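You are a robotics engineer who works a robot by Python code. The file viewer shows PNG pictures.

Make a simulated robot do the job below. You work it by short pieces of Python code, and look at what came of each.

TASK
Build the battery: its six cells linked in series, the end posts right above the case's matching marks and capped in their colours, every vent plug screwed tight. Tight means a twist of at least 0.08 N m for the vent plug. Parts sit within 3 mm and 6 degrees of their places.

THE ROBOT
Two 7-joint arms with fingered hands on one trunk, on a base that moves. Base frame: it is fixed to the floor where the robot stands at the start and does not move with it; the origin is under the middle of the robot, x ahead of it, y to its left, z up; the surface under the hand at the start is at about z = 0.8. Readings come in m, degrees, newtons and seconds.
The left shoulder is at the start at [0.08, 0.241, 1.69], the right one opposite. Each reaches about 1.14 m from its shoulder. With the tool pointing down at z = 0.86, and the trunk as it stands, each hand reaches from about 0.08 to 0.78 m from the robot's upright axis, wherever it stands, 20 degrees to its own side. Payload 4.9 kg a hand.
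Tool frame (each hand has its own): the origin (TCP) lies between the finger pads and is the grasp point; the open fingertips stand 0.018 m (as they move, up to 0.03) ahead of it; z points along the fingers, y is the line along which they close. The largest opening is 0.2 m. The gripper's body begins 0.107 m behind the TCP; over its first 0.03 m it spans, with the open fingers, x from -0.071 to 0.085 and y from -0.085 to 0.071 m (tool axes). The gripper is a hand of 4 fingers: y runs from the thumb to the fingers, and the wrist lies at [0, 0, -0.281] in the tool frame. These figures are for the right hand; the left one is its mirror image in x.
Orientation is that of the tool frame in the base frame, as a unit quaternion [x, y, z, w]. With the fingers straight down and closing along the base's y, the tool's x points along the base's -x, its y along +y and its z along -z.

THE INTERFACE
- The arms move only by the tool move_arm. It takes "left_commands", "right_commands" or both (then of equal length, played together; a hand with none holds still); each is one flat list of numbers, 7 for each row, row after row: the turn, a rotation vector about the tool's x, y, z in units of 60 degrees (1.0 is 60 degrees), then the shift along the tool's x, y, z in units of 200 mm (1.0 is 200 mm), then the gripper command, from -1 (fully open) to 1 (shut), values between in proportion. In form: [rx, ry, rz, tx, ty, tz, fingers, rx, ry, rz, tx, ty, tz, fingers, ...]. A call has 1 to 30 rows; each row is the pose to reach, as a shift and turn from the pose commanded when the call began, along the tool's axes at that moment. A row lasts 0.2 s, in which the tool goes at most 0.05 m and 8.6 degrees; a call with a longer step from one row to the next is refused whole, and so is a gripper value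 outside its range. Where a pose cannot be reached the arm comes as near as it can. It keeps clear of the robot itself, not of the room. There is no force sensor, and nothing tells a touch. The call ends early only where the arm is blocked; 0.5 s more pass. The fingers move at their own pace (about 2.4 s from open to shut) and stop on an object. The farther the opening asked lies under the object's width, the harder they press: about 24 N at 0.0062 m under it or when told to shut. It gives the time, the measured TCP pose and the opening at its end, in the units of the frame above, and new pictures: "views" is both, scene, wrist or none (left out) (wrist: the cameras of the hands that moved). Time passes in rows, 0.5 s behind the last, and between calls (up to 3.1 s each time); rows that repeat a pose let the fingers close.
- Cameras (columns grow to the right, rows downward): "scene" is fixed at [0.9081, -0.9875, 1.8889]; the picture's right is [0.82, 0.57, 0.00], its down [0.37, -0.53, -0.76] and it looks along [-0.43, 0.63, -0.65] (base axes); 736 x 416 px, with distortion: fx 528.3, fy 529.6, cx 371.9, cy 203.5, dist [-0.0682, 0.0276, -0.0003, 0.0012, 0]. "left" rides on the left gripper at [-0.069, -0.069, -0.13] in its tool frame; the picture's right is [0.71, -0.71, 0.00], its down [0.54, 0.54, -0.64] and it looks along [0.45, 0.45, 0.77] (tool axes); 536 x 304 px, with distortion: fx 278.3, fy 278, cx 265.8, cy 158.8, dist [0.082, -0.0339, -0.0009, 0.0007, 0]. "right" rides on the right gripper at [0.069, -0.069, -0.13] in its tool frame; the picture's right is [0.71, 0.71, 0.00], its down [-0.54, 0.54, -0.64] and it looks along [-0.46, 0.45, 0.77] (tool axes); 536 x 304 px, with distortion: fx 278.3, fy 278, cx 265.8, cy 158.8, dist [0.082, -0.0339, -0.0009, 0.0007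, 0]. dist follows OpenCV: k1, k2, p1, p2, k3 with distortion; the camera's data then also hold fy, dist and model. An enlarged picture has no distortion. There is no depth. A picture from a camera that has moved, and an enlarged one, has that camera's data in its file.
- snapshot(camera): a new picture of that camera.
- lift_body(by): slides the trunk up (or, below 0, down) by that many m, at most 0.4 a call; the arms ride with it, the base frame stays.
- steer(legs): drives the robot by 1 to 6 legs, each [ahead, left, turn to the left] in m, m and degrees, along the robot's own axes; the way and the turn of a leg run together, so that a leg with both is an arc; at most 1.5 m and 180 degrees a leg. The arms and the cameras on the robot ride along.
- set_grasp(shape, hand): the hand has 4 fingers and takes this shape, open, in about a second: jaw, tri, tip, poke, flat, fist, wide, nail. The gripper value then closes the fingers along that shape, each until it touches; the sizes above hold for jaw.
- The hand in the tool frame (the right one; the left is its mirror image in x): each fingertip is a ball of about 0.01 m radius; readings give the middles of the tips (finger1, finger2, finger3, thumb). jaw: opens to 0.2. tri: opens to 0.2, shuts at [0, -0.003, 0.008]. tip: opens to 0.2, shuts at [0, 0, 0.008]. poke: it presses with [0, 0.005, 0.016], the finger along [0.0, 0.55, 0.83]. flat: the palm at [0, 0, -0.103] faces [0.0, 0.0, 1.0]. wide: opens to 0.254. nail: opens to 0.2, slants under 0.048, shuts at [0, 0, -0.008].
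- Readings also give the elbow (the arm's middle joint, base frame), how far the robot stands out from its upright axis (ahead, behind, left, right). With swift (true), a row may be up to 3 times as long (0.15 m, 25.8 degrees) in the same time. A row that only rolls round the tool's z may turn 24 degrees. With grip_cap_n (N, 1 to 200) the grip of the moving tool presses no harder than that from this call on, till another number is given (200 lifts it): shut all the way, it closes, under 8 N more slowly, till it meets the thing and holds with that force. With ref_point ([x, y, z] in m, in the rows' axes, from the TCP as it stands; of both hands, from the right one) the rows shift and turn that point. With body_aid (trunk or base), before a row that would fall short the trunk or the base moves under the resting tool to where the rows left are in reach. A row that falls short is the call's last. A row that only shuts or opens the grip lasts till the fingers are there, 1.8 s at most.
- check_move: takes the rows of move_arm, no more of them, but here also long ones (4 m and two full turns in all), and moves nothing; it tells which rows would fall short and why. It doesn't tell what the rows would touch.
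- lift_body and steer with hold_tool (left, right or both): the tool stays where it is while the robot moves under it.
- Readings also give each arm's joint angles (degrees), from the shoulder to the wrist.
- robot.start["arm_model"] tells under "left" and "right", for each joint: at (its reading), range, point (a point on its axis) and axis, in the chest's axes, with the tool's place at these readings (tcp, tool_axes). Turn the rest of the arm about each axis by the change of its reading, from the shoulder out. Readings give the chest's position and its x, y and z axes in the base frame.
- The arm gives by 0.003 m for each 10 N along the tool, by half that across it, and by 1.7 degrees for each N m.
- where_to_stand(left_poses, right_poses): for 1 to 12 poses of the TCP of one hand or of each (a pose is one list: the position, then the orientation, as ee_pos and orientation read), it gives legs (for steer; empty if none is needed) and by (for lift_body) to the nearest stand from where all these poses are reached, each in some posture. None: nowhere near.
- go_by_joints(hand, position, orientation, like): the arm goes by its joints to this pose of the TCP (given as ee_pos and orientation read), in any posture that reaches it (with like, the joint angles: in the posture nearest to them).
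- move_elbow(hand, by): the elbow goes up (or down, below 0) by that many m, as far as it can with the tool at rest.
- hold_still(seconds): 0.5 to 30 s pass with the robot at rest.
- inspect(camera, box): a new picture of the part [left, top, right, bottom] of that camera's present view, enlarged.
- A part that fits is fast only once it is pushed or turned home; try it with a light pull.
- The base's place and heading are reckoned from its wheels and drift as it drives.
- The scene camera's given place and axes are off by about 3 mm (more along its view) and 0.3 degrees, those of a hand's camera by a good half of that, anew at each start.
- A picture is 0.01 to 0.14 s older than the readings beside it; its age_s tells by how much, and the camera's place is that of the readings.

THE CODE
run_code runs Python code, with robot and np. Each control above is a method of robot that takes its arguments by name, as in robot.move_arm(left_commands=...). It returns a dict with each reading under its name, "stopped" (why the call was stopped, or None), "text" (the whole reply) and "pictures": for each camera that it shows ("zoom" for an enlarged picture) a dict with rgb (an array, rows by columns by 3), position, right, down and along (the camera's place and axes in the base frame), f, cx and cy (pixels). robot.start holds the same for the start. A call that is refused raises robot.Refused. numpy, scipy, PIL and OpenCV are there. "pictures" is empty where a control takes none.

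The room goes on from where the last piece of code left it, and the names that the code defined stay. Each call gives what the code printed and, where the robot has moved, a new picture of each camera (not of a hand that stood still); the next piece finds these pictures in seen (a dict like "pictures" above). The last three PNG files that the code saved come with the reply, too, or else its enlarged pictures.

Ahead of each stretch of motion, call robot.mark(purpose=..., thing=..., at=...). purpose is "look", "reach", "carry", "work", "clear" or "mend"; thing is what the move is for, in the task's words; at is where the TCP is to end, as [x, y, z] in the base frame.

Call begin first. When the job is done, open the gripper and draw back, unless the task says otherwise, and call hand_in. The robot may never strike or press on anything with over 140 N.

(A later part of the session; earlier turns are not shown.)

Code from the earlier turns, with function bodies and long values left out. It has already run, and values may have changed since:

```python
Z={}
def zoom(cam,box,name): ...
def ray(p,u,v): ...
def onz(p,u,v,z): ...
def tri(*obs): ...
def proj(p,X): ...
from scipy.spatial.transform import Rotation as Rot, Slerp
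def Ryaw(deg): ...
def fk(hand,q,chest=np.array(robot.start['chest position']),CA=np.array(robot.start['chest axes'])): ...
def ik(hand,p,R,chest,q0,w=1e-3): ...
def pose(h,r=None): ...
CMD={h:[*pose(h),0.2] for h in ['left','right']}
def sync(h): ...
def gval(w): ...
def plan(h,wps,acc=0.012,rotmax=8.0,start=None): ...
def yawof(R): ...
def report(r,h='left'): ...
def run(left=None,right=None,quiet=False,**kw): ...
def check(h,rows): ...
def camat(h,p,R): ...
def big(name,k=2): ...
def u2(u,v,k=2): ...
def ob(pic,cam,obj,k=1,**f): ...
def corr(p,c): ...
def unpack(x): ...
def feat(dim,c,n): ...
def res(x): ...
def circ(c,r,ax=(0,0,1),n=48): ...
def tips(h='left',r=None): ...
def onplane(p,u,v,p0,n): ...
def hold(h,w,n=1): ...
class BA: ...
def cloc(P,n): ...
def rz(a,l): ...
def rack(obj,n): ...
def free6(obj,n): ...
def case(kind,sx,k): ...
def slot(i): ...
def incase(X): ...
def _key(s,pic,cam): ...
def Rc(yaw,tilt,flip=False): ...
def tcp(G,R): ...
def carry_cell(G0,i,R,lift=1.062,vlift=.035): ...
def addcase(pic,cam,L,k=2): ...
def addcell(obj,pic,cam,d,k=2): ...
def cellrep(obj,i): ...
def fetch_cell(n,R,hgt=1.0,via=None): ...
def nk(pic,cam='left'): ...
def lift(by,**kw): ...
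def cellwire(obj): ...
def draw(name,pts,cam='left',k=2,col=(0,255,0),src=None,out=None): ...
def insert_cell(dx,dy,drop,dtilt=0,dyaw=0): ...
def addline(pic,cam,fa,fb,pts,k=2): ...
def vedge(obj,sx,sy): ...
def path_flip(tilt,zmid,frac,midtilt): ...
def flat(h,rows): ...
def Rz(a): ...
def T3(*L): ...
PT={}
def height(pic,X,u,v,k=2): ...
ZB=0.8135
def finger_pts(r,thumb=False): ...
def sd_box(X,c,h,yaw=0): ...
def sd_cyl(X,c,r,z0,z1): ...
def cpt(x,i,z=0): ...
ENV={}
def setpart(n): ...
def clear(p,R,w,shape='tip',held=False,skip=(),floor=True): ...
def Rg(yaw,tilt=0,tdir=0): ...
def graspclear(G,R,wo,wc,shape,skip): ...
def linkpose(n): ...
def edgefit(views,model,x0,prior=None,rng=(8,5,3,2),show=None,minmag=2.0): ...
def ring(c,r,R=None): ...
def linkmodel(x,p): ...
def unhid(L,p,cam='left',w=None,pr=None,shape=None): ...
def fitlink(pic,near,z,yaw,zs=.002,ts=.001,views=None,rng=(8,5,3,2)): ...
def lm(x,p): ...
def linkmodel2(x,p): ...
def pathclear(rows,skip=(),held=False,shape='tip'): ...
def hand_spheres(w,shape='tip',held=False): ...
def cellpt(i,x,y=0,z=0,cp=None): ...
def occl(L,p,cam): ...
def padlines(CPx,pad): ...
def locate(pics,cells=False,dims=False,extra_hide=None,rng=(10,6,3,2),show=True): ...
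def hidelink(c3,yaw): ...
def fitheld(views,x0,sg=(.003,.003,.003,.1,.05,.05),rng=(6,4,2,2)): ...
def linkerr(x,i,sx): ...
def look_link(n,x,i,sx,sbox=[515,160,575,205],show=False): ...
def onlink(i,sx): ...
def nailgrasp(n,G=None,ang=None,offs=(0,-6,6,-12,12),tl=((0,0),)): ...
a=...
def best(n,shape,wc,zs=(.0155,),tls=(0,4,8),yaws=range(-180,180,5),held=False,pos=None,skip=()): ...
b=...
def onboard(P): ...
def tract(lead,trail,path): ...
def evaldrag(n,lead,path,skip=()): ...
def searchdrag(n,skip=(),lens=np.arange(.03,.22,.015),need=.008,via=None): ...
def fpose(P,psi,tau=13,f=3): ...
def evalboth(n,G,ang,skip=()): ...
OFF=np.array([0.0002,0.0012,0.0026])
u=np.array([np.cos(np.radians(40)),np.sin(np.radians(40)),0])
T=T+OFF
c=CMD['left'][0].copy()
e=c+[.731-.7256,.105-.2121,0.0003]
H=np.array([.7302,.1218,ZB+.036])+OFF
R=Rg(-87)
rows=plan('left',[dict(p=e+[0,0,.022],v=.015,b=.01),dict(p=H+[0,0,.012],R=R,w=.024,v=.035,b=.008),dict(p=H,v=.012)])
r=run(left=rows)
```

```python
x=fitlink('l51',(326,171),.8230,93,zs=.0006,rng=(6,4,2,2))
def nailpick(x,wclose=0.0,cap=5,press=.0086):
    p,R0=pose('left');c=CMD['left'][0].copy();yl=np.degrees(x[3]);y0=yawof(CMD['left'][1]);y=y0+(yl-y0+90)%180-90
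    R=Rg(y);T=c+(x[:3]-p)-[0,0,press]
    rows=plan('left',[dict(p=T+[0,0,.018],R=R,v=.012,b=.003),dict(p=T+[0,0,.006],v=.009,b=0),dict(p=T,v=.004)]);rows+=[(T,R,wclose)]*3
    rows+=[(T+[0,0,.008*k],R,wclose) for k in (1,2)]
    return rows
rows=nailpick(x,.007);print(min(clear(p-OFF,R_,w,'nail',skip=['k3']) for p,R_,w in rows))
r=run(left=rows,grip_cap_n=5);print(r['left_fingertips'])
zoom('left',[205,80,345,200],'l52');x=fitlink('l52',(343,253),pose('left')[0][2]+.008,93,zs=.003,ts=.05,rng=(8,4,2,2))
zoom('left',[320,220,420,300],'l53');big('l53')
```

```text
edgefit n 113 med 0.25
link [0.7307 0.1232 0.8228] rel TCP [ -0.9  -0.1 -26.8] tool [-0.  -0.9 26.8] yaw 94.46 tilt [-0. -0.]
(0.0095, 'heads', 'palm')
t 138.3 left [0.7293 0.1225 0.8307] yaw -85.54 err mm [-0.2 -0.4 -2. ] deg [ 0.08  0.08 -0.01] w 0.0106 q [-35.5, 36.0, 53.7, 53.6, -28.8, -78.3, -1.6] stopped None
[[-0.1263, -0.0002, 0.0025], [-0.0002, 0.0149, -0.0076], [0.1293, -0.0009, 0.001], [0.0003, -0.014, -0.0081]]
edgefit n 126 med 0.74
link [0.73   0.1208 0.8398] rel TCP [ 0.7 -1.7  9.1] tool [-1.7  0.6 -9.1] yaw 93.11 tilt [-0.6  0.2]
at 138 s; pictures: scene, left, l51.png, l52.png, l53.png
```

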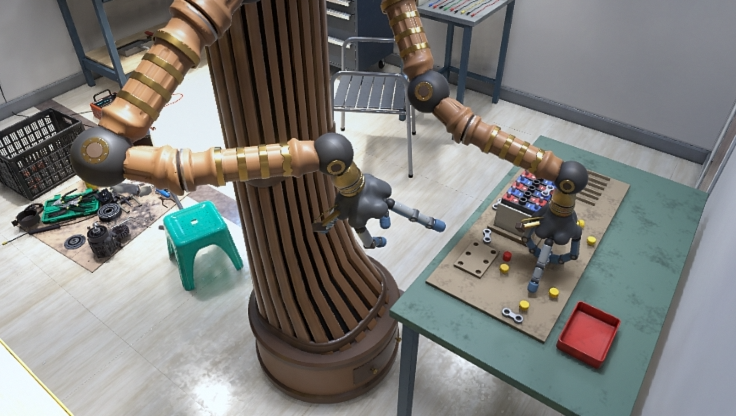

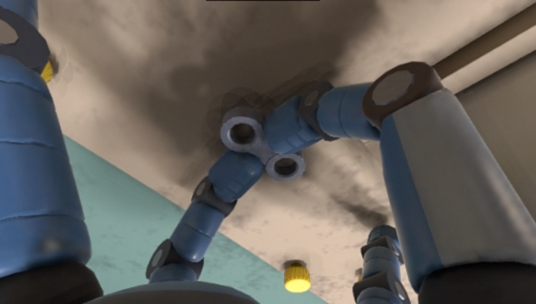

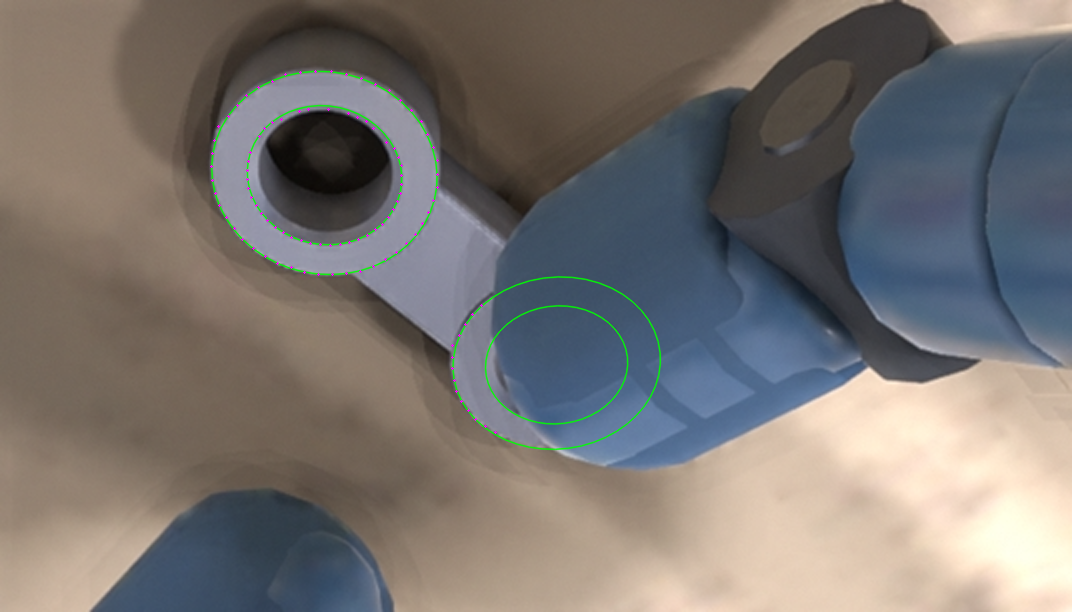

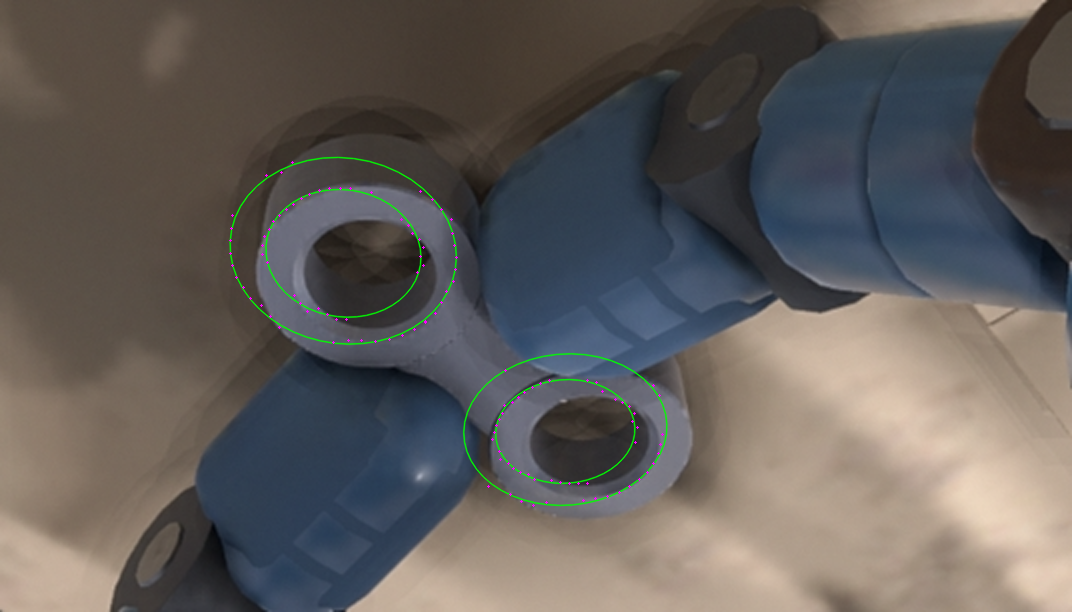

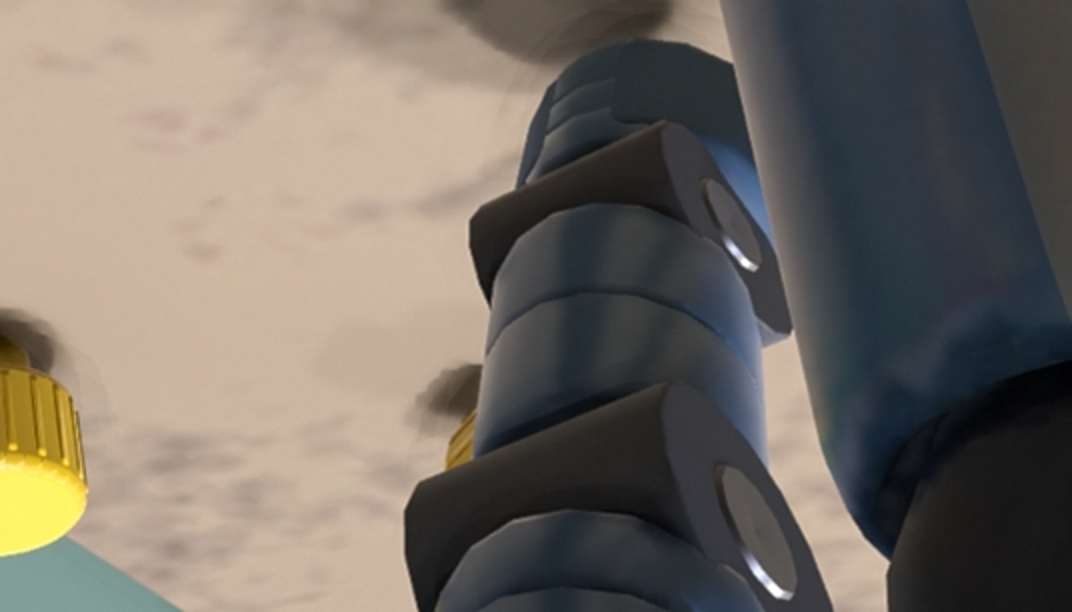

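```python
x=fitlink('l52',(365,274),pose('left')[0][2]+.008,94,zs=.003,ts=.05,rng=(6,4,2,2))
def inhand(x):
    p,R=pose('left');return R.inv().apply(x[:3]-p),R.inv()*Rot.from_rotvec([x[4],x[5],0])*Rot.from_rotvec([0,0,x[3]])
def link_hover(x,i,sx,pitch):
    t,Rl=inhand(x);a,b=cellpt(i,sx*.042,0,.017),cellpt(i+1,sx*.042,0,.017);yl=np.degrees(np.arctan2(*(b-a)[1::-1]))
    dy=(np.degrees(x[3])-yawof(pose('left')[1])+90)%180-90
    R=Rz(yl-90)*Rot.from_euler('x',pitch,degrees=True)*Ryaw(-90-dy)
    foot=(a+b)/2+[0,0,.0035+.0166*abs(np.sin(np.radians(pitch)))]
    top=foot+(R*Rl).apply([0,0,.0097]);H=top-R.apply(t);Rw=R*Rl;v=Rw.apply([0,0,1]);ax=Rw.apply([1,0,0])
    return H,R,np.r_[top,np.arctan2(ax[1],ax[0]),-v[1],v[0]]
ENV.pop('k3')
H,R,xh=link_hover(x,1,1,10);c=CMD['left'][0].copy();Hc=H+OFF
rows=plan('left',[dict(p=c+[0,0,.09],v=.03,b=.04),dict(p=Hc+[.035,-.03,.035],R=R,v=.03,b=.02),dict(p=Hc+[0,0,.024],v=.02,b=.012),dict(p=Hc,v=.012)],acc=.008)
print(len(rows),min(clear(p-OFF,R_,.011,'nail',True) for p,R_,w in rows),clear(H-[0,0,.0105],R,.011,'nail',True),clear(H-[0,0,.0105],R,.02,'nail',False));check('left',rows)
```

```text
edgefit n 185 med 0.24
link [0.7296 0.1244 0.8403] rel TCP [0.3 1.9 9.6] tool [ 1.9  0.4 -9.6] yaw 94.21 tilt [-1.6  0. ]
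12 (0.0098, 'post5+1', 'f3s2') (-0.0007, 'post5+1', 'f3s2') (0.0015, 'neck1', 'f4s2')
every row is in reach
left fingertips at the last pose, as now bent (base frame): [[0.654, 0.077, 0.93], [0.67, 0.199, 0.962], [0.656, 0.328, 0.977], [0.641, 0.2, 0.962]]
at 138 s; pictures: scene, l52.png
```

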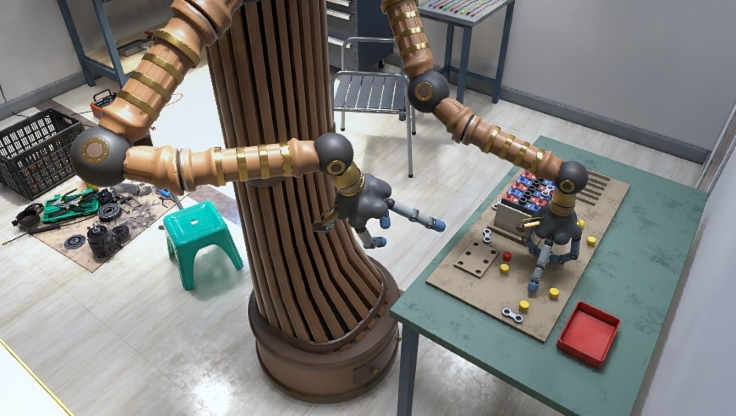

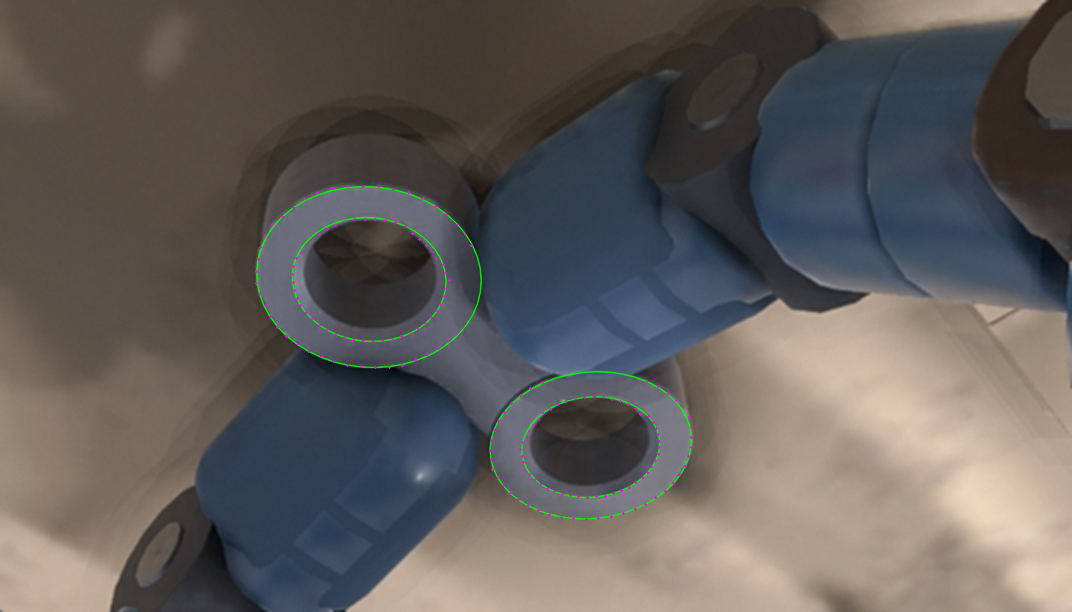

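```python
H,R,xh=link_hover(x,1,1,12);Hc=H+OFF
rows=plan('left',[dict(p=c+[0,0,.09],v=.03,b=.04),dict(p=Hc+[.035,-.03,.035],R=R,v=.03,b=.02),dict(p=Hc+[0,0,.024],v=.02,b=.012),dict(p=Hc,v=.012)],acc=.008)
robot.mark(purpose='carry',thing='link',at=(H-[0,0,.011]).tolist())
r=run(left=rows);print(r['left_fingertips'])
def look_link(n,x,i,sx,sbox=[505,160,575,215],views='ls'):
    zoom('left',[195,70,345,200],'la'+n);zoom('left',[110,0,470,220],'lb'+n);zoom('scene',sbox,'s'+n)
    locate(['lb'+n,'la'+n],extra_hide=hidelink(x[:3],np.pi/2),show=True,rng=(10,6,3,2))
    x=fitheld([('la'+n,'left'),('s'+n,'scene')][:len(views)],x);d,dy=linkerr(x,i,sx);return x,d,dy
t_,Rl_=inhand.__call__(xh) if False else (None,None)
tin=R.inv().apply(xh[:3]-H);xh[:3]=pose('left')[0]+pose('left')[1].apply(tin)
x,d,dy=look_link('54',xh,1,1)
```

```text
t 141.1 left [0.6569 0.2018 0.9563] yaw -90.51 err mm [ 2.7 -0.  -1.6] deg [ 0.26 -0.14 -0.03] w 0.0105 q [-47.9, 23.6, 52.3, 88.2, -31.1, -100.5, -9.2] stopped None
[[-0.123, 0.0, 0.0035], [-0.0002, 0.0149, -0.0076], [0.1268, -0.0002, 0.0002], [0.0003, -0.014, -0.0081]]
locate n 319 med 0.25 cam [-1.3  0.4 -1.3] [ 0.12 -0.03 -0.07]
edgefit n 266 med 0.77
link [0.657  0.2008 0.9657] tool [ 1.   0.2 -9.4] yaw 89.83 tilt [ 7.6 -1.1]
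 hole foot - post top 1 [ 2.99 -0.11  6.02]
 hole foot - post top 2 [ 2.63 -0.25 10.41]
 move [-2.81  0.18 -8.21] dyaw -0.62
at 141 s; pictures: scene, left, lb54.png, la54.png, s54.png
```

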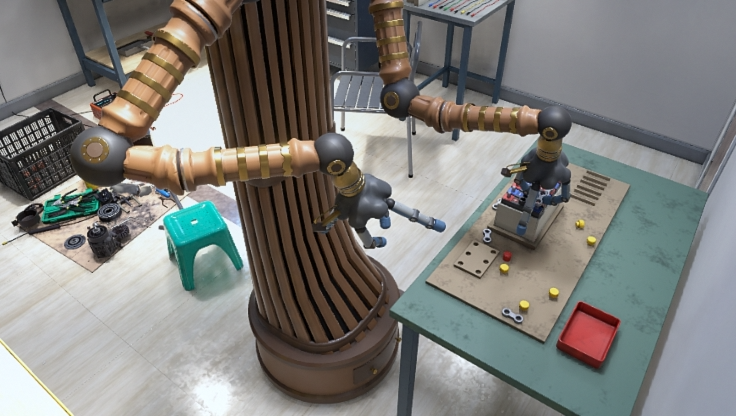

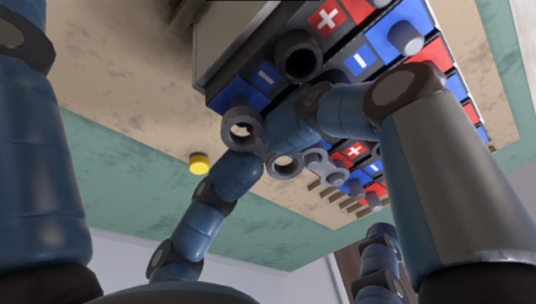

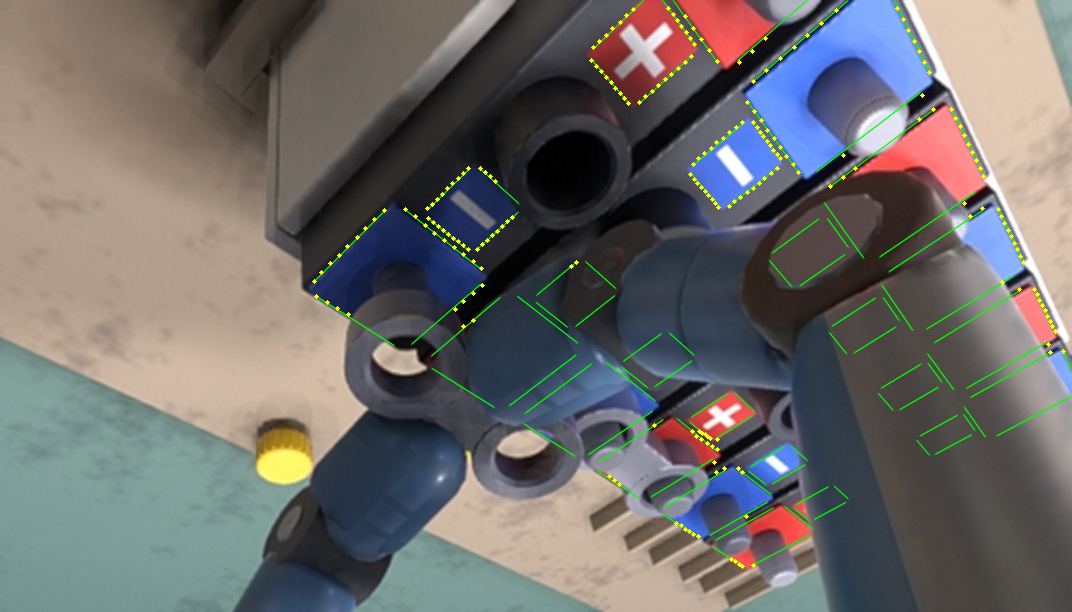

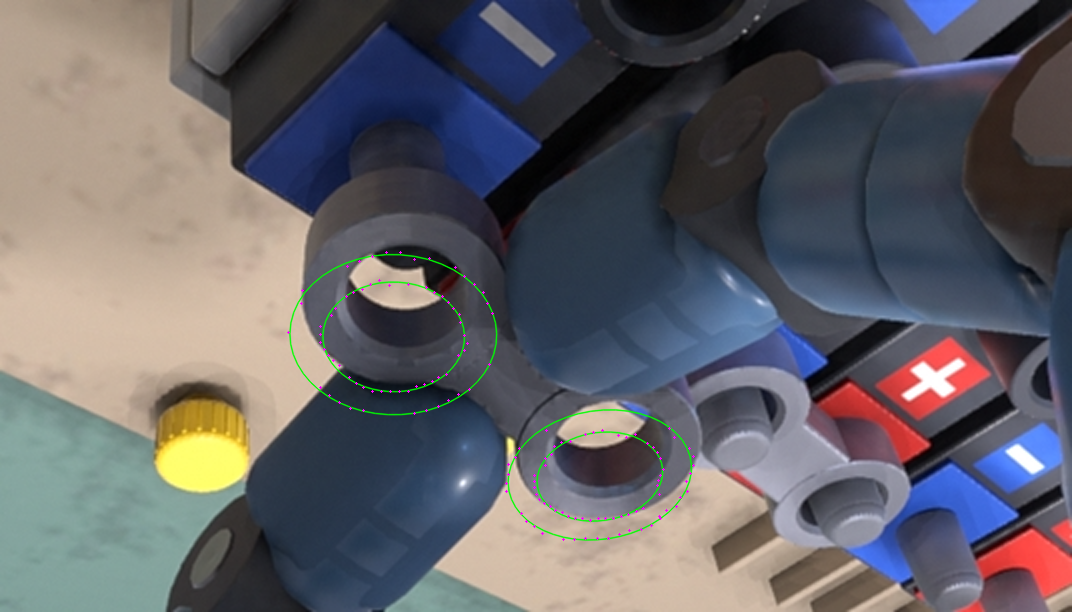

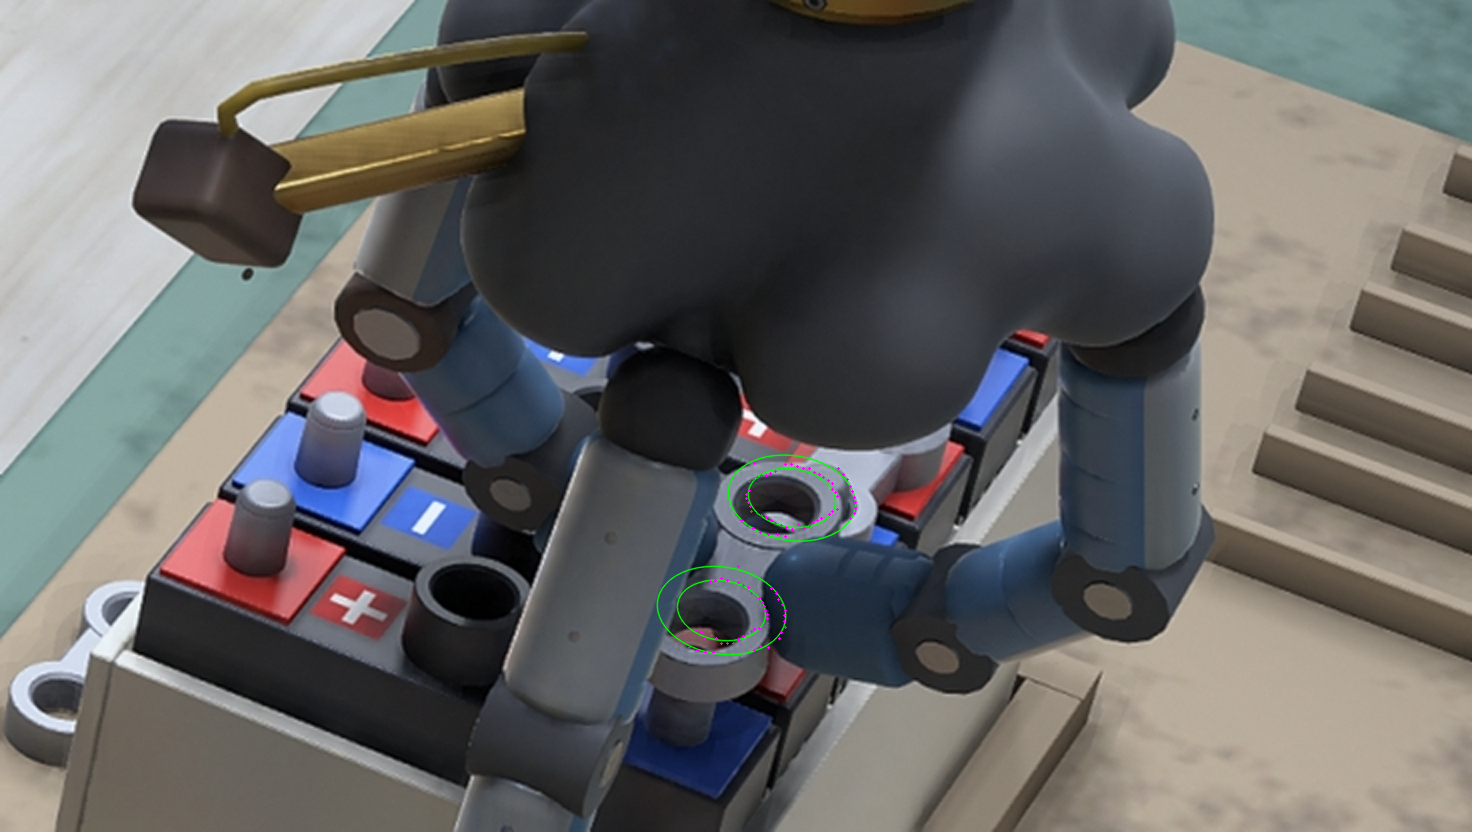

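```python
import inspect as _i, time
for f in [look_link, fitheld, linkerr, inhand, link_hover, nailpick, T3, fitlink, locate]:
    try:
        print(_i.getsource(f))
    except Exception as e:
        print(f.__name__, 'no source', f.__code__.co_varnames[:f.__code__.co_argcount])
print(sorted(Z.keys())[-30:])
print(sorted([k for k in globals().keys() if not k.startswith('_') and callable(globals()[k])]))
```

```text
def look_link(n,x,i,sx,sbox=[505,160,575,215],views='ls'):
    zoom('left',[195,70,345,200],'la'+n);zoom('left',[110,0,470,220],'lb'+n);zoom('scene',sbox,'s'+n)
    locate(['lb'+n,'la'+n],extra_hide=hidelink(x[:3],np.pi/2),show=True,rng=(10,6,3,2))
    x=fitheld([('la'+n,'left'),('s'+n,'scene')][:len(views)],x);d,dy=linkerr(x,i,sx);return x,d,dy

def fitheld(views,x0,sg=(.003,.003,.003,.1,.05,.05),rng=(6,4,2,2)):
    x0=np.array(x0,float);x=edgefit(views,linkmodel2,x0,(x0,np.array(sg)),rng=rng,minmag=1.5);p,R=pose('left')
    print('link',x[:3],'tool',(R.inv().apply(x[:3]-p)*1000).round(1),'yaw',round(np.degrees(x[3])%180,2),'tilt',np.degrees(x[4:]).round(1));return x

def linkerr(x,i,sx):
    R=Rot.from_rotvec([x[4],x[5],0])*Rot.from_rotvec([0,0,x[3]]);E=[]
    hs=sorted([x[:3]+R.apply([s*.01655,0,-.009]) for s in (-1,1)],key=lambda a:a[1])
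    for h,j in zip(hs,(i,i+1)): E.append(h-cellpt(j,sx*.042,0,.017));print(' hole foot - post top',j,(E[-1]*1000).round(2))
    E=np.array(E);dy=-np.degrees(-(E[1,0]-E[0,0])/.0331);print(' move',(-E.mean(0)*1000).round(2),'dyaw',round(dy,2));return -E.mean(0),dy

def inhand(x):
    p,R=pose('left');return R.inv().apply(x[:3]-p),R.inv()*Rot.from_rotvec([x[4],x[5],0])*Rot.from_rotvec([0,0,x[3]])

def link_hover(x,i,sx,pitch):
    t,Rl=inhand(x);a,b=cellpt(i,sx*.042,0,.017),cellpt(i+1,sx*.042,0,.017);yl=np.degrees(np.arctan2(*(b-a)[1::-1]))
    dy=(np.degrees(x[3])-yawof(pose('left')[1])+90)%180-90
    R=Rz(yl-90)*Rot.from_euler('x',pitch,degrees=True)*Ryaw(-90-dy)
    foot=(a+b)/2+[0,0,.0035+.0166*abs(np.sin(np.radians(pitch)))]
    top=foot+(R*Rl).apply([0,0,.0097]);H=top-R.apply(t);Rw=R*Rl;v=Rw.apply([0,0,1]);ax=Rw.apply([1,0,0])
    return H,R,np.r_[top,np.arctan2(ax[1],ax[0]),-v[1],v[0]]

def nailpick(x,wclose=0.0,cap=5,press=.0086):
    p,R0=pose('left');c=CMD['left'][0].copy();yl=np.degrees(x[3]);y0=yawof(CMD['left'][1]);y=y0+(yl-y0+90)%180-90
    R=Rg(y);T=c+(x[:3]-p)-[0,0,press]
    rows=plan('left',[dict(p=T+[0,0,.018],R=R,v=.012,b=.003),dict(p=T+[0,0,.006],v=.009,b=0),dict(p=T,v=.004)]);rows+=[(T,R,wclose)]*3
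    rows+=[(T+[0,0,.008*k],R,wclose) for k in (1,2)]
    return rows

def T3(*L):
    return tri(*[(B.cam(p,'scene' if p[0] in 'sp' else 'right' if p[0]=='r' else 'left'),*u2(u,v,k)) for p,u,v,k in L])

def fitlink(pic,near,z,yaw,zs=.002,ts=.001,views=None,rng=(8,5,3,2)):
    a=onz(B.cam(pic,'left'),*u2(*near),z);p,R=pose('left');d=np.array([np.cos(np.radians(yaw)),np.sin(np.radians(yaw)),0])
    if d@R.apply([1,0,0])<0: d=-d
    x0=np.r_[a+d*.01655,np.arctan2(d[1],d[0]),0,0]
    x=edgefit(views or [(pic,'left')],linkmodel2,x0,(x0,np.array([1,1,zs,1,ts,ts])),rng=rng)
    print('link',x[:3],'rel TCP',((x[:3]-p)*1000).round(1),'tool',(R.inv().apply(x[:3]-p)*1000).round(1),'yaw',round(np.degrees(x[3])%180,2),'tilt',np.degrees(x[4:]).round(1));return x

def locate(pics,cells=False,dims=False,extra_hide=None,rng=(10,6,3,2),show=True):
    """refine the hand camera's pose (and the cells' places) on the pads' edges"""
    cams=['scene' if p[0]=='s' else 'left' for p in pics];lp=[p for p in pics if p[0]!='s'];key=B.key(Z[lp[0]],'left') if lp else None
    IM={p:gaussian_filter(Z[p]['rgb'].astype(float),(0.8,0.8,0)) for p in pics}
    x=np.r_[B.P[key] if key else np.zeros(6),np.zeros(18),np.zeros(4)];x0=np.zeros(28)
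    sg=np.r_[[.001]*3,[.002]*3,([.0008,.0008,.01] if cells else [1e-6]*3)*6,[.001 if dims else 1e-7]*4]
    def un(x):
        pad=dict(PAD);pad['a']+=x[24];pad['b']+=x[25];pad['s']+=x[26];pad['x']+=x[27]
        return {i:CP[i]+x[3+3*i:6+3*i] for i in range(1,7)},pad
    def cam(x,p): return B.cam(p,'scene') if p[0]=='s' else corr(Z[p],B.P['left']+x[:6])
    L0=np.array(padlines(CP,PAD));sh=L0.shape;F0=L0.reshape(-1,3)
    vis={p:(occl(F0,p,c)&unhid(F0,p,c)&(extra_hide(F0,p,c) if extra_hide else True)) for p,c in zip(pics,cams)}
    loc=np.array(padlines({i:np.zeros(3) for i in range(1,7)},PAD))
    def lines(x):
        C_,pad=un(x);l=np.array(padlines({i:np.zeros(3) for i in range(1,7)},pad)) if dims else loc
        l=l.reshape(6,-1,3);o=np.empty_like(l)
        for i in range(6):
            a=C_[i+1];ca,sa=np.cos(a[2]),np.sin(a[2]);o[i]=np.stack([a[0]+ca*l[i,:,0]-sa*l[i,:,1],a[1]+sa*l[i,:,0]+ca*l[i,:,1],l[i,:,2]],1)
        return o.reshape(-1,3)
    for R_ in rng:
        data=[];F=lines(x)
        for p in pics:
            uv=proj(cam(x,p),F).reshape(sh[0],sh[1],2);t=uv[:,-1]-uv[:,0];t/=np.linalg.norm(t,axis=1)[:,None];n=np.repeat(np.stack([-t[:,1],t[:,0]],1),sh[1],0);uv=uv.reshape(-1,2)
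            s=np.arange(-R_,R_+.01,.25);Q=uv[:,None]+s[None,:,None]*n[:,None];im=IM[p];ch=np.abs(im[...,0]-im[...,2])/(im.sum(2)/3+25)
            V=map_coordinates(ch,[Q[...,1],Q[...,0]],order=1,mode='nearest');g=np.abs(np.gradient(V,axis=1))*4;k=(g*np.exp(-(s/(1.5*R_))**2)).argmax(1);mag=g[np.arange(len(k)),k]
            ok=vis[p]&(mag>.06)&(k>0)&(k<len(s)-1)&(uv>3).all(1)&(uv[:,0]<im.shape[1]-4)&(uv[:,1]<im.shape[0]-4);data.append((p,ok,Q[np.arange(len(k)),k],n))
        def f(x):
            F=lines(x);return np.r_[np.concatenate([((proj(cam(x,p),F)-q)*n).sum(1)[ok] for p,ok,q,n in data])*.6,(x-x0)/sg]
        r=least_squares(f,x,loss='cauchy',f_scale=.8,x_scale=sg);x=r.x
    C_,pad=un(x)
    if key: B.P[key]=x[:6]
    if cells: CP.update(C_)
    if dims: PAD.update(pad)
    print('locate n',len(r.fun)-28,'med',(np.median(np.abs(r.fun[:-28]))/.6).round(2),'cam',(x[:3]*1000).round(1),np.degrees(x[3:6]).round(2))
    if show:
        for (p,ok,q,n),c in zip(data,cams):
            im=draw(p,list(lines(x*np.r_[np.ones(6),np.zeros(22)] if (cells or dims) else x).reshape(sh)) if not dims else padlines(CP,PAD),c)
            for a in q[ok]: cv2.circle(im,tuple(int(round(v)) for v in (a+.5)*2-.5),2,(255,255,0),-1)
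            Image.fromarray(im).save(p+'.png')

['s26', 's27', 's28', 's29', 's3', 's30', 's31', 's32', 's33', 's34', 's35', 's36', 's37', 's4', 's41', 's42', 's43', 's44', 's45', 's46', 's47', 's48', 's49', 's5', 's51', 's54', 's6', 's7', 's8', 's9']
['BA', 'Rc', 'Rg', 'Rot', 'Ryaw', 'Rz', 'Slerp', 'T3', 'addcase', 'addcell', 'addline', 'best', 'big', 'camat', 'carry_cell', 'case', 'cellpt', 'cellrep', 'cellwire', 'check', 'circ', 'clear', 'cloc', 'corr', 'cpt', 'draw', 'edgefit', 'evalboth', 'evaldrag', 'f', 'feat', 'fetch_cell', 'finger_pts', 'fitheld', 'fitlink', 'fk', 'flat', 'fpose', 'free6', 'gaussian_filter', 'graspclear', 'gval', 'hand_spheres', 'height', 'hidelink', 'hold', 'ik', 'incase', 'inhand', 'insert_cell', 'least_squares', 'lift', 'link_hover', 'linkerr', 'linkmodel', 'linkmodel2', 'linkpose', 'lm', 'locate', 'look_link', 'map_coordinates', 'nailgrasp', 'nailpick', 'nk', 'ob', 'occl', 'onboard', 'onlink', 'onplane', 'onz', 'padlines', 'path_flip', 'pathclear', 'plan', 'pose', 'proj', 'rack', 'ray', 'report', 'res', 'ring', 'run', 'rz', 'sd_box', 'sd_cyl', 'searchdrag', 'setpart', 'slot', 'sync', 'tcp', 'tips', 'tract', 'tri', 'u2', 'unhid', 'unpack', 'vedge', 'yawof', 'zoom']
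at 141 s; pictures: none, as the robot has not moved
```

```python
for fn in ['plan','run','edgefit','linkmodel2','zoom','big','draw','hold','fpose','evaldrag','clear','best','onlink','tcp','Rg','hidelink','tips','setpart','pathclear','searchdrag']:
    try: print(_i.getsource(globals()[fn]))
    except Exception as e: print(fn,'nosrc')
a=T3(('la54',402,296,2),('s54',704,613,2));b=T3(('la54',609,455,2),('s54',779,501,2));print(a,b,np.linalg.norm(a-b))
```

```text
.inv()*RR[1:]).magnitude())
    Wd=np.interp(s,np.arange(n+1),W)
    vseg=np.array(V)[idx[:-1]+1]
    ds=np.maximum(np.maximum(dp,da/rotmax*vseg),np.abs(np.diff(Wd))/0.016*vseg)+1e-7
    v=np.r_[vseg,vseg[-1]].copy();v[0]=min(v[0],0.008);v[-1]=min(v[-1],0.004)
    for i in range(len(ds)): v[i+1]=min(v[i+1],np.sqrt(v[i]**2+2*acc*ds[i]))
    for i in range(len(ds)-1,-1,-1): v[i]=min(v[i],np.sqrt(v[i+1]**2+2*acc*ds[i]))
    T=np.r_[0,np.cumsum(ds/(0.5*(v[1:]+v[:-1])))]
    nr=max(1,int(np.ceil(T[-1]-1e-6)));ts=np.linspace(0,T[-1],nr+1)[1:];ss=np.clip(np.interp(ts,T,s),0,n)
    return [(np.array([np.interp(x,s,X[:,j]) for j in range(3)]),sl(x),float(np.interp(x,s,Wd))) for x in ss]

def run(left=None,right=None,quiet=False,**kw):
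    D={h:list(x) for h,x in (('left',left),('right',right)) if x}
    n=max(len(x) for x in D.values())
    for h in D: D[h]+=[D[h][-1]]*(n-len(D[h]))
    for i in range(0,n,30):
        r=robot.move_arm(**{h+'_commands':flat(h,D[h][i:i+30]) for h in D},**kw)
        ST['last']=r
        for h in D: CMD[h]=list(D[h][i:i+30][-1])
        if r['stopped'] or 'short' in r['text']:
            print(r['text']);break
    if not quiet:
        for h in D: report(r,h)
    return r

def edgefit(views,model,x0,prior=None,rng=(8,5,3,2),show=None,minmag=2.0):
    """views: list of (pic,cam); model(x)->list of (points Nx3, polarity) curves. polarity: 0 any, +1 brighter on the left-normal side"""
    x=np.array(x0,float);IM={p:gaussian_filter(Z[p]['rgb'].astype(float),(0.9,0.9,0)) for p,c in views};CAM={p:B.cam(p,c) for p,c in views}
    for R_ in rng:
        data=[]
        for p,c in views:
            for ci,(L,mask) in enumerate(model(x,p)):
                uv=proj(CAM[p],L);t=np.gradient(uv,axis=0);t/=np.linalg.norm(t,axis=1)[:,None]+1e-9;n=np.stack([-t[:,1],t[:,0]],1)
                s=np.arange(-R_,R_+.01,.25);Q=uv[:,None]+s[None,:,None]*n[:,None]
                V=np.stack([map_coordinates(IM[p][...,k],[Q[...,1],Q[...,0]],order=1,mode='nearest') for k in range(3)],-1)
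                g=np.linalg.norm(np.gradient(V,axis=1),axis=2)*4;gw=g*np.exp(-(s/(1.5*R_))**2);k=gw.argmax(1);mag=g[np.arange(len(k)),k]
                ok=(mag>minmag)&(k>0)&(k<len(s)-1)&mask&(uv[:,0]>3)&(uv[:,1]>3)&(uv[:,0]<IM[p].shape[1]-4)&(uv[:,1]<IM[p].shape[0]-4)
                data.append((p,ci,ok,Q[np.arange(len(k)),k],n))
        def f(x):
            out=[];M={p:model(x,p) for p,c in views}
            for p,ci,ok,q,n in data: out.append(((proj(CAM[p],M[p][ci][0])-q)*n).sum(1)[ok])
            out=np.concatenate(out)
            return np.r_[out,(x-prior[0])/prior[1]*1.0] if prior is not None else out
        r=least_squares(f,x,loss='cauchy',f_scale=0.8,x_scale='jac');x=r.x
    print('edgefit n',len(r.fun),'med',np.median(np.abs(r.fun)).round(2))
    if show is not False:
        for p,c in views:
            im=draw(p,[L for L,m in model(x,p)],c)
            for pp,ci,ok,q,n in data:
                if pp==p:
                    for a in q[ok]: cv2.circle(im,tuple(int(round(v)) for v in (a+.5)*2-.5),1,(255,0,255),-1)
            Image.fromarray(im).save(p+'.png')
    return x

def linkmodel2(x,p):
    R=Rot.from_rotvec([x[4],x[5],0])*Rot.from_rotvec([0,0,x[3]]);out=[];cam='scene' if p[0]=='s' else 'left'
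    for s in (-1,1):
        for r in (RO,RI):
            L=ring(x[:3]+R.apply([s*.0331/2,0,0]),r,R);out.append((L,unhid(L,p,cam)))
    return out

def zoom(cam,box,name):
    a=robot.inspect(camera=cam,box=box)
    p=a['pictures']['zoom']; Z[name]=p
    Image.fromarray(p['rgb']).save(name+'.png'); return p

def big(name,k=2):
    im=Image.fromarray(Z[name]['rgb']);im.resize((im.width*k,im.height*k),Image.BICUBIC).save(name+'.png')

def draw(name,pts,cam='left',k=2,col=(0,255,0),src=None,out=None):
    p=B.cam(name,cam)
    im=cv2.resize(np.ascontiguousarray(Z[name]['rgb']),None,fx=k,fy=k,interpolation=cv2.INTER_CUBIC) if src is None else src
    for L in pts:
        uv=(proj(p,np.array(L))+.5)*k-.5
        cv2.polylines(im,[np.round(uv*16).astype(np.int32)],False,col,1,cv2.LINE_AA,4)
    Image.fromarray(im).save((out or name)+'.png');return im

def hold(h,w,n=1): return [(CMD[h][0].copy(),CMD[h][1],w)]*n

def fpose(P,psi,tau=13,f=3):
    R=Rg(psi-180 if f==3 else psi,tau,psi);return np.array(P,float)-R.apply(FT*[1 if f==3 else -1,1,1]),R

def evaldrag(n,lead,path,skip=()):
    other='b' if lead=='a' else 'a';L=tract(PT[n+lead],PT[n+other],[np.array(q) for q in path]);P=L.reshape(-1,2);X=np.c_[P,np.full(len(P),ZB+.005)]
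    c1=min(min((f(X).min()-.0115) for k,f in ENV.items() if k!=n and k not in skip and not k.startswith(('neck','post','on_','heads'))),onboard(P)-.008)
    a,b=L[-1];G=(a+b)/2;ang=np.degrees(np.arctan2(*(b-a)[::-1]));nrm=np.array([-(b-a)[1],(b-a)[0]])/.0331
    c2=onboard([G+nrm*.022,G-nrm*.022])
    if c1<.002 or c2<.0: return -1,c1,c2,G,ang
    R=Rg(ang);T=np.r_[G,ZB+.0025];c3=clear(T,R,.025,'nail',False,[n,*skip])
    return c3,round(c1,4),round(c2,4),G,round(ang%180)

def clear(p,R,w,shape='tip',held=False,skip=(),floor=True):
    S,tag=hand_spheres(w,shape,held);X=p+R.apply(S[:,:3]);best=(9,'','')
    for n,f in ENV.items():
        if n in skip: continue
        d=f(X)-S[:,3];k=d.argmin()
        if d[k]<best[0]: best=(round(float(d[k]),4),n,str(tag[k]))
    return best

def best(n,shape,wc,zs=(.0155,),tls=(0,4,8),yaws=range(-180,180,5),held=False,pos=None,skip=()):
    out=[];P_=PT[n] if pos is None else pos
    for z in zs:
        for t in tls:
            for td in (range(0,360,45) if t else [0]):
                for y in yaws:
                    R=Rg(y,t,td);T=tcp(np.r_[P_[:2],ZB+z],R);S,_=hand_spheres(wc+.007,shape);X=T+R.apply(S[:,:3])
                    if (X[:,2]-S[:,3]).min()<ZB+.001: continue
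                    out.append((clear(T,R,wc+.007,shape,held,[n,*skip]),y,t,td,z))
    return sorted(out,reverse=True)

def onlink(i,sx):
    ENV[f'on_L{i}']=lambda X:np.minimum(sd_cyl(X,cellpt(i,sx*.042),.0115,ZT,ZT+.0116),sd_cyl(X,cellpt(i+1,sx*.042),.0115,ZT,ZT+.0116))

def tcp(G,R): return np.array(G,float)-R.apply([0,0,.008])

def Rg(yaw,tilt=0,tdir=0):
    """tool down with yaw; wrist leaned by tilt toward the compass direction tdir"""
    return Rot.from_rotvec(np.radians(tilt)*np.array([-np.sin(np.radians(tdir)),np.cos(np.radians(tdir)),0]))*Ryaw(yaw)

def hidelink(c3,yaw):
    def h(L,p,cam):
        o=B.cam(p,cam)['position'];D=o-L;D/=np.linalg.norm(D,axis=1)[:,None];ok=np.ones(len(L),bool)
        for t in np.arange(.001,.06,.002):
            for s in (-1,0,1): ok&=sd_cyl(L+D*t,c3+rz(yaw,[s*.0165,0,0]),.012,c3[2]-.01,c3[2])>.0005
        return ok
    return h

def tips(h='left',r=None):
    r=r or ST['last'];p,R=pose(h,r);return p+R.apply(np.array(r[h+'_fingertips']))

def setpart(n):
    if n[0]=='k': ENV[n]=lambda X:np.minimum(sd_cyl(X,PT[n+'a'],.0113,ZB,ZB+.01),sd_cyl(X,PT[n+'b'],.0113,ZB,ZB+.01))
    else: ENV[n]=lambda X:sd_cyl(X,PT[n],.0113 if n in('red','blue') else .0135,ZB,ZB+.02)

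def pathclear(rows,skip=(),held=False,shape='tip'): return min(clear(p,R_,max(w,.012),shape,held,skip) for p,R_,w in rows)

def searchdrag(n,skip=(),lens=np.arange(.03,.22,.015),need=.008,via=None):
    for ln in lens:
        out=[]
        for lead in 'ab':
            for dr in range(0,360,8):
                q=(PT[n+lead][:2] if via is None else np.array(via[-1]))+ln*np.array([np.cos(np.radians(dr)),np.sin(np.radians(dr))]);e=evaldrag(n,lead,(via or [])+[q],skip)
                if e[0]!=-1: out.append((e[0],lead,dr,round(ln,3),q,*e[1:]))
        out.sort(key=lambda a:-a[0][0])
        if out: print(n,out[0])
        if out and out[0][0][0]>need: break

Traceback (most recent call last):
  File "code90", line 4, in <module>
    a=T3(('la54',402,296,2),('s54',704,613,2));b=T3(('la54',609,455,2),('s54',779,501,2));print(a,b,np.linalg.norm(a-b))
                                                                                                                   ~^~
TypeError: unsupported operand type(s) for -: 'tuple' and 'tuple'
at 141 s; pictures: none, as the robot has not moved
```

```python
print(a,b)
a=a[0];b=b[0];print(np.linalg.norm(a-b))
x0=np.r_[(a+b)/2,np.arctan2(*(b-a)[1::-1]),0.18,0]
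x=fitheld([('la54','left'),('s54','scene')],x0);d,dy=linkerr(x,1,1)
```

```text
(array([0.6539, 0.1836, 0.9612]), [0.000876616739204543, 0.0008766167392043631]) (array([0.655 , 0.2174, 0.9659]), [0.0001751845277615195, 0.00017518452776174503])
0.03417963998566329
edgefit n 281 med 0.25
link [0.6546 0.2009 0.9626] tool [ 0.4 -2.2 -6.4] yaw 89.15 tilt [ 9.3 -4.1]
 hole foot - post top 1 [0.96 0.25 2.52]
 hole foot - post top 2 [ 0.84 -0.03  7.9 ]
 move [-0.9  -0.11 -5.21] dyaw -0.2
at 141 s; pictures: la54.png, s54.png
```

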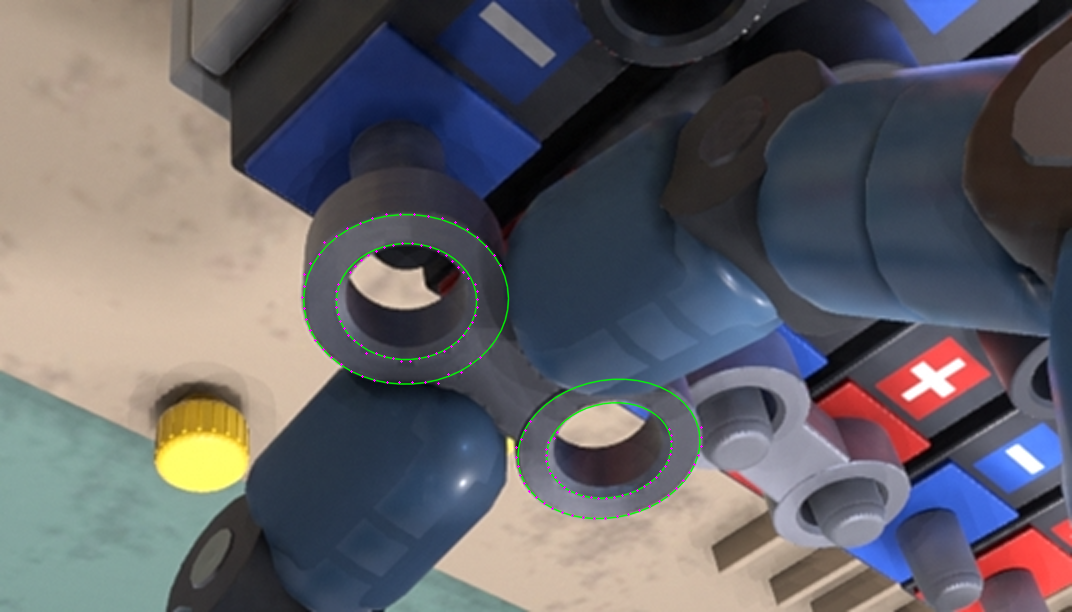

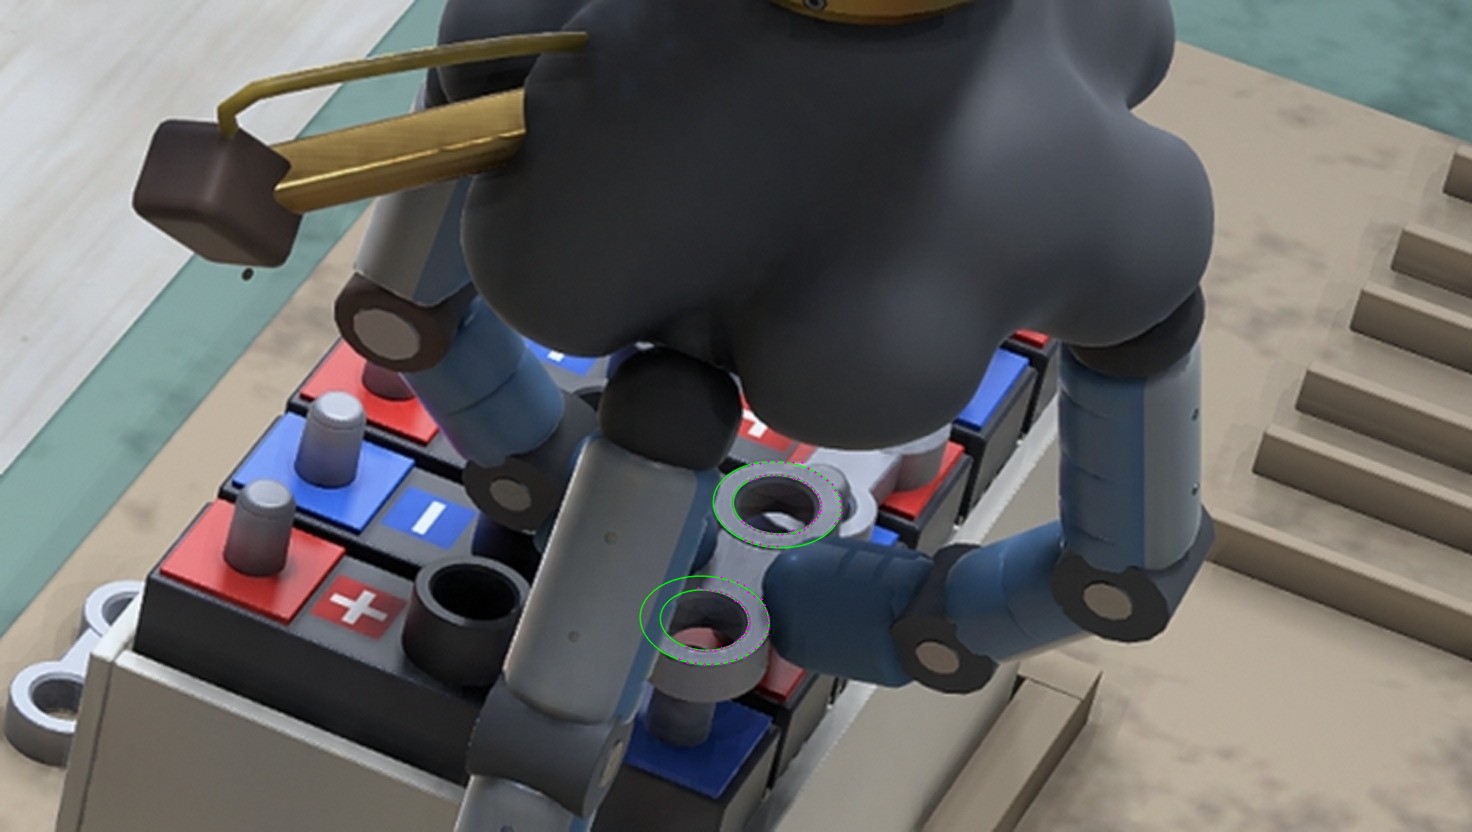

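```python
c,R,w=CMD['left'];T=c+[-.0008,-.0001,-.0105]
print(clear(T-OFF,R,.012,'nail',False),clear(T-OFF,R,.02,'nail',False))
robot.mark(purpose='carry',thing='link for cells 1 and 2',at=[float(v) for v in T])
rows=[(c+[-.0008,-.0001,-dz],R,w) for dz in (.001,.004,.0075,.0105)]
r=run(left=rows,grip_cap_n=5)
x[:3]+=T-c
x,d,dy=look_link('55',x,1,1)
```

```text
(0.0025, 'neck1', 'f4s2') (0.0016, 'neck1', 'f4s2')
t 142.5 left [0.6524 0.2003 0.9449] yaw -90.59 err mm [-1.  -1.4 -2.5] deg [ 0.25 -0.13 -0.11] w 0.0105 q [-48.1, 23.1, 52.4, 87.4, -30.6, -99.5, -8.5] stopped None
locate n 435 med 0.25 cam [ 0.6 -0.5  0.1] [ 0.02 -0.03 -0.03]
edgefit n 316 med 0.24
link [0.653  0.2    0.9531] tool [ 1.4  0.6 -8.1] yaw 90.95 tilt [10.  -5.6]
 hole foot - post top 1 [ 0.12 -0.48 -7.07]
 hole foot - post top 2 [-1.12 -0.83 -1.37]
 move [0.5  0.65 4.22] dyaw -2.15
at 142 s; pictures: scene, left, lb55.png, la55.png, s55.png
```

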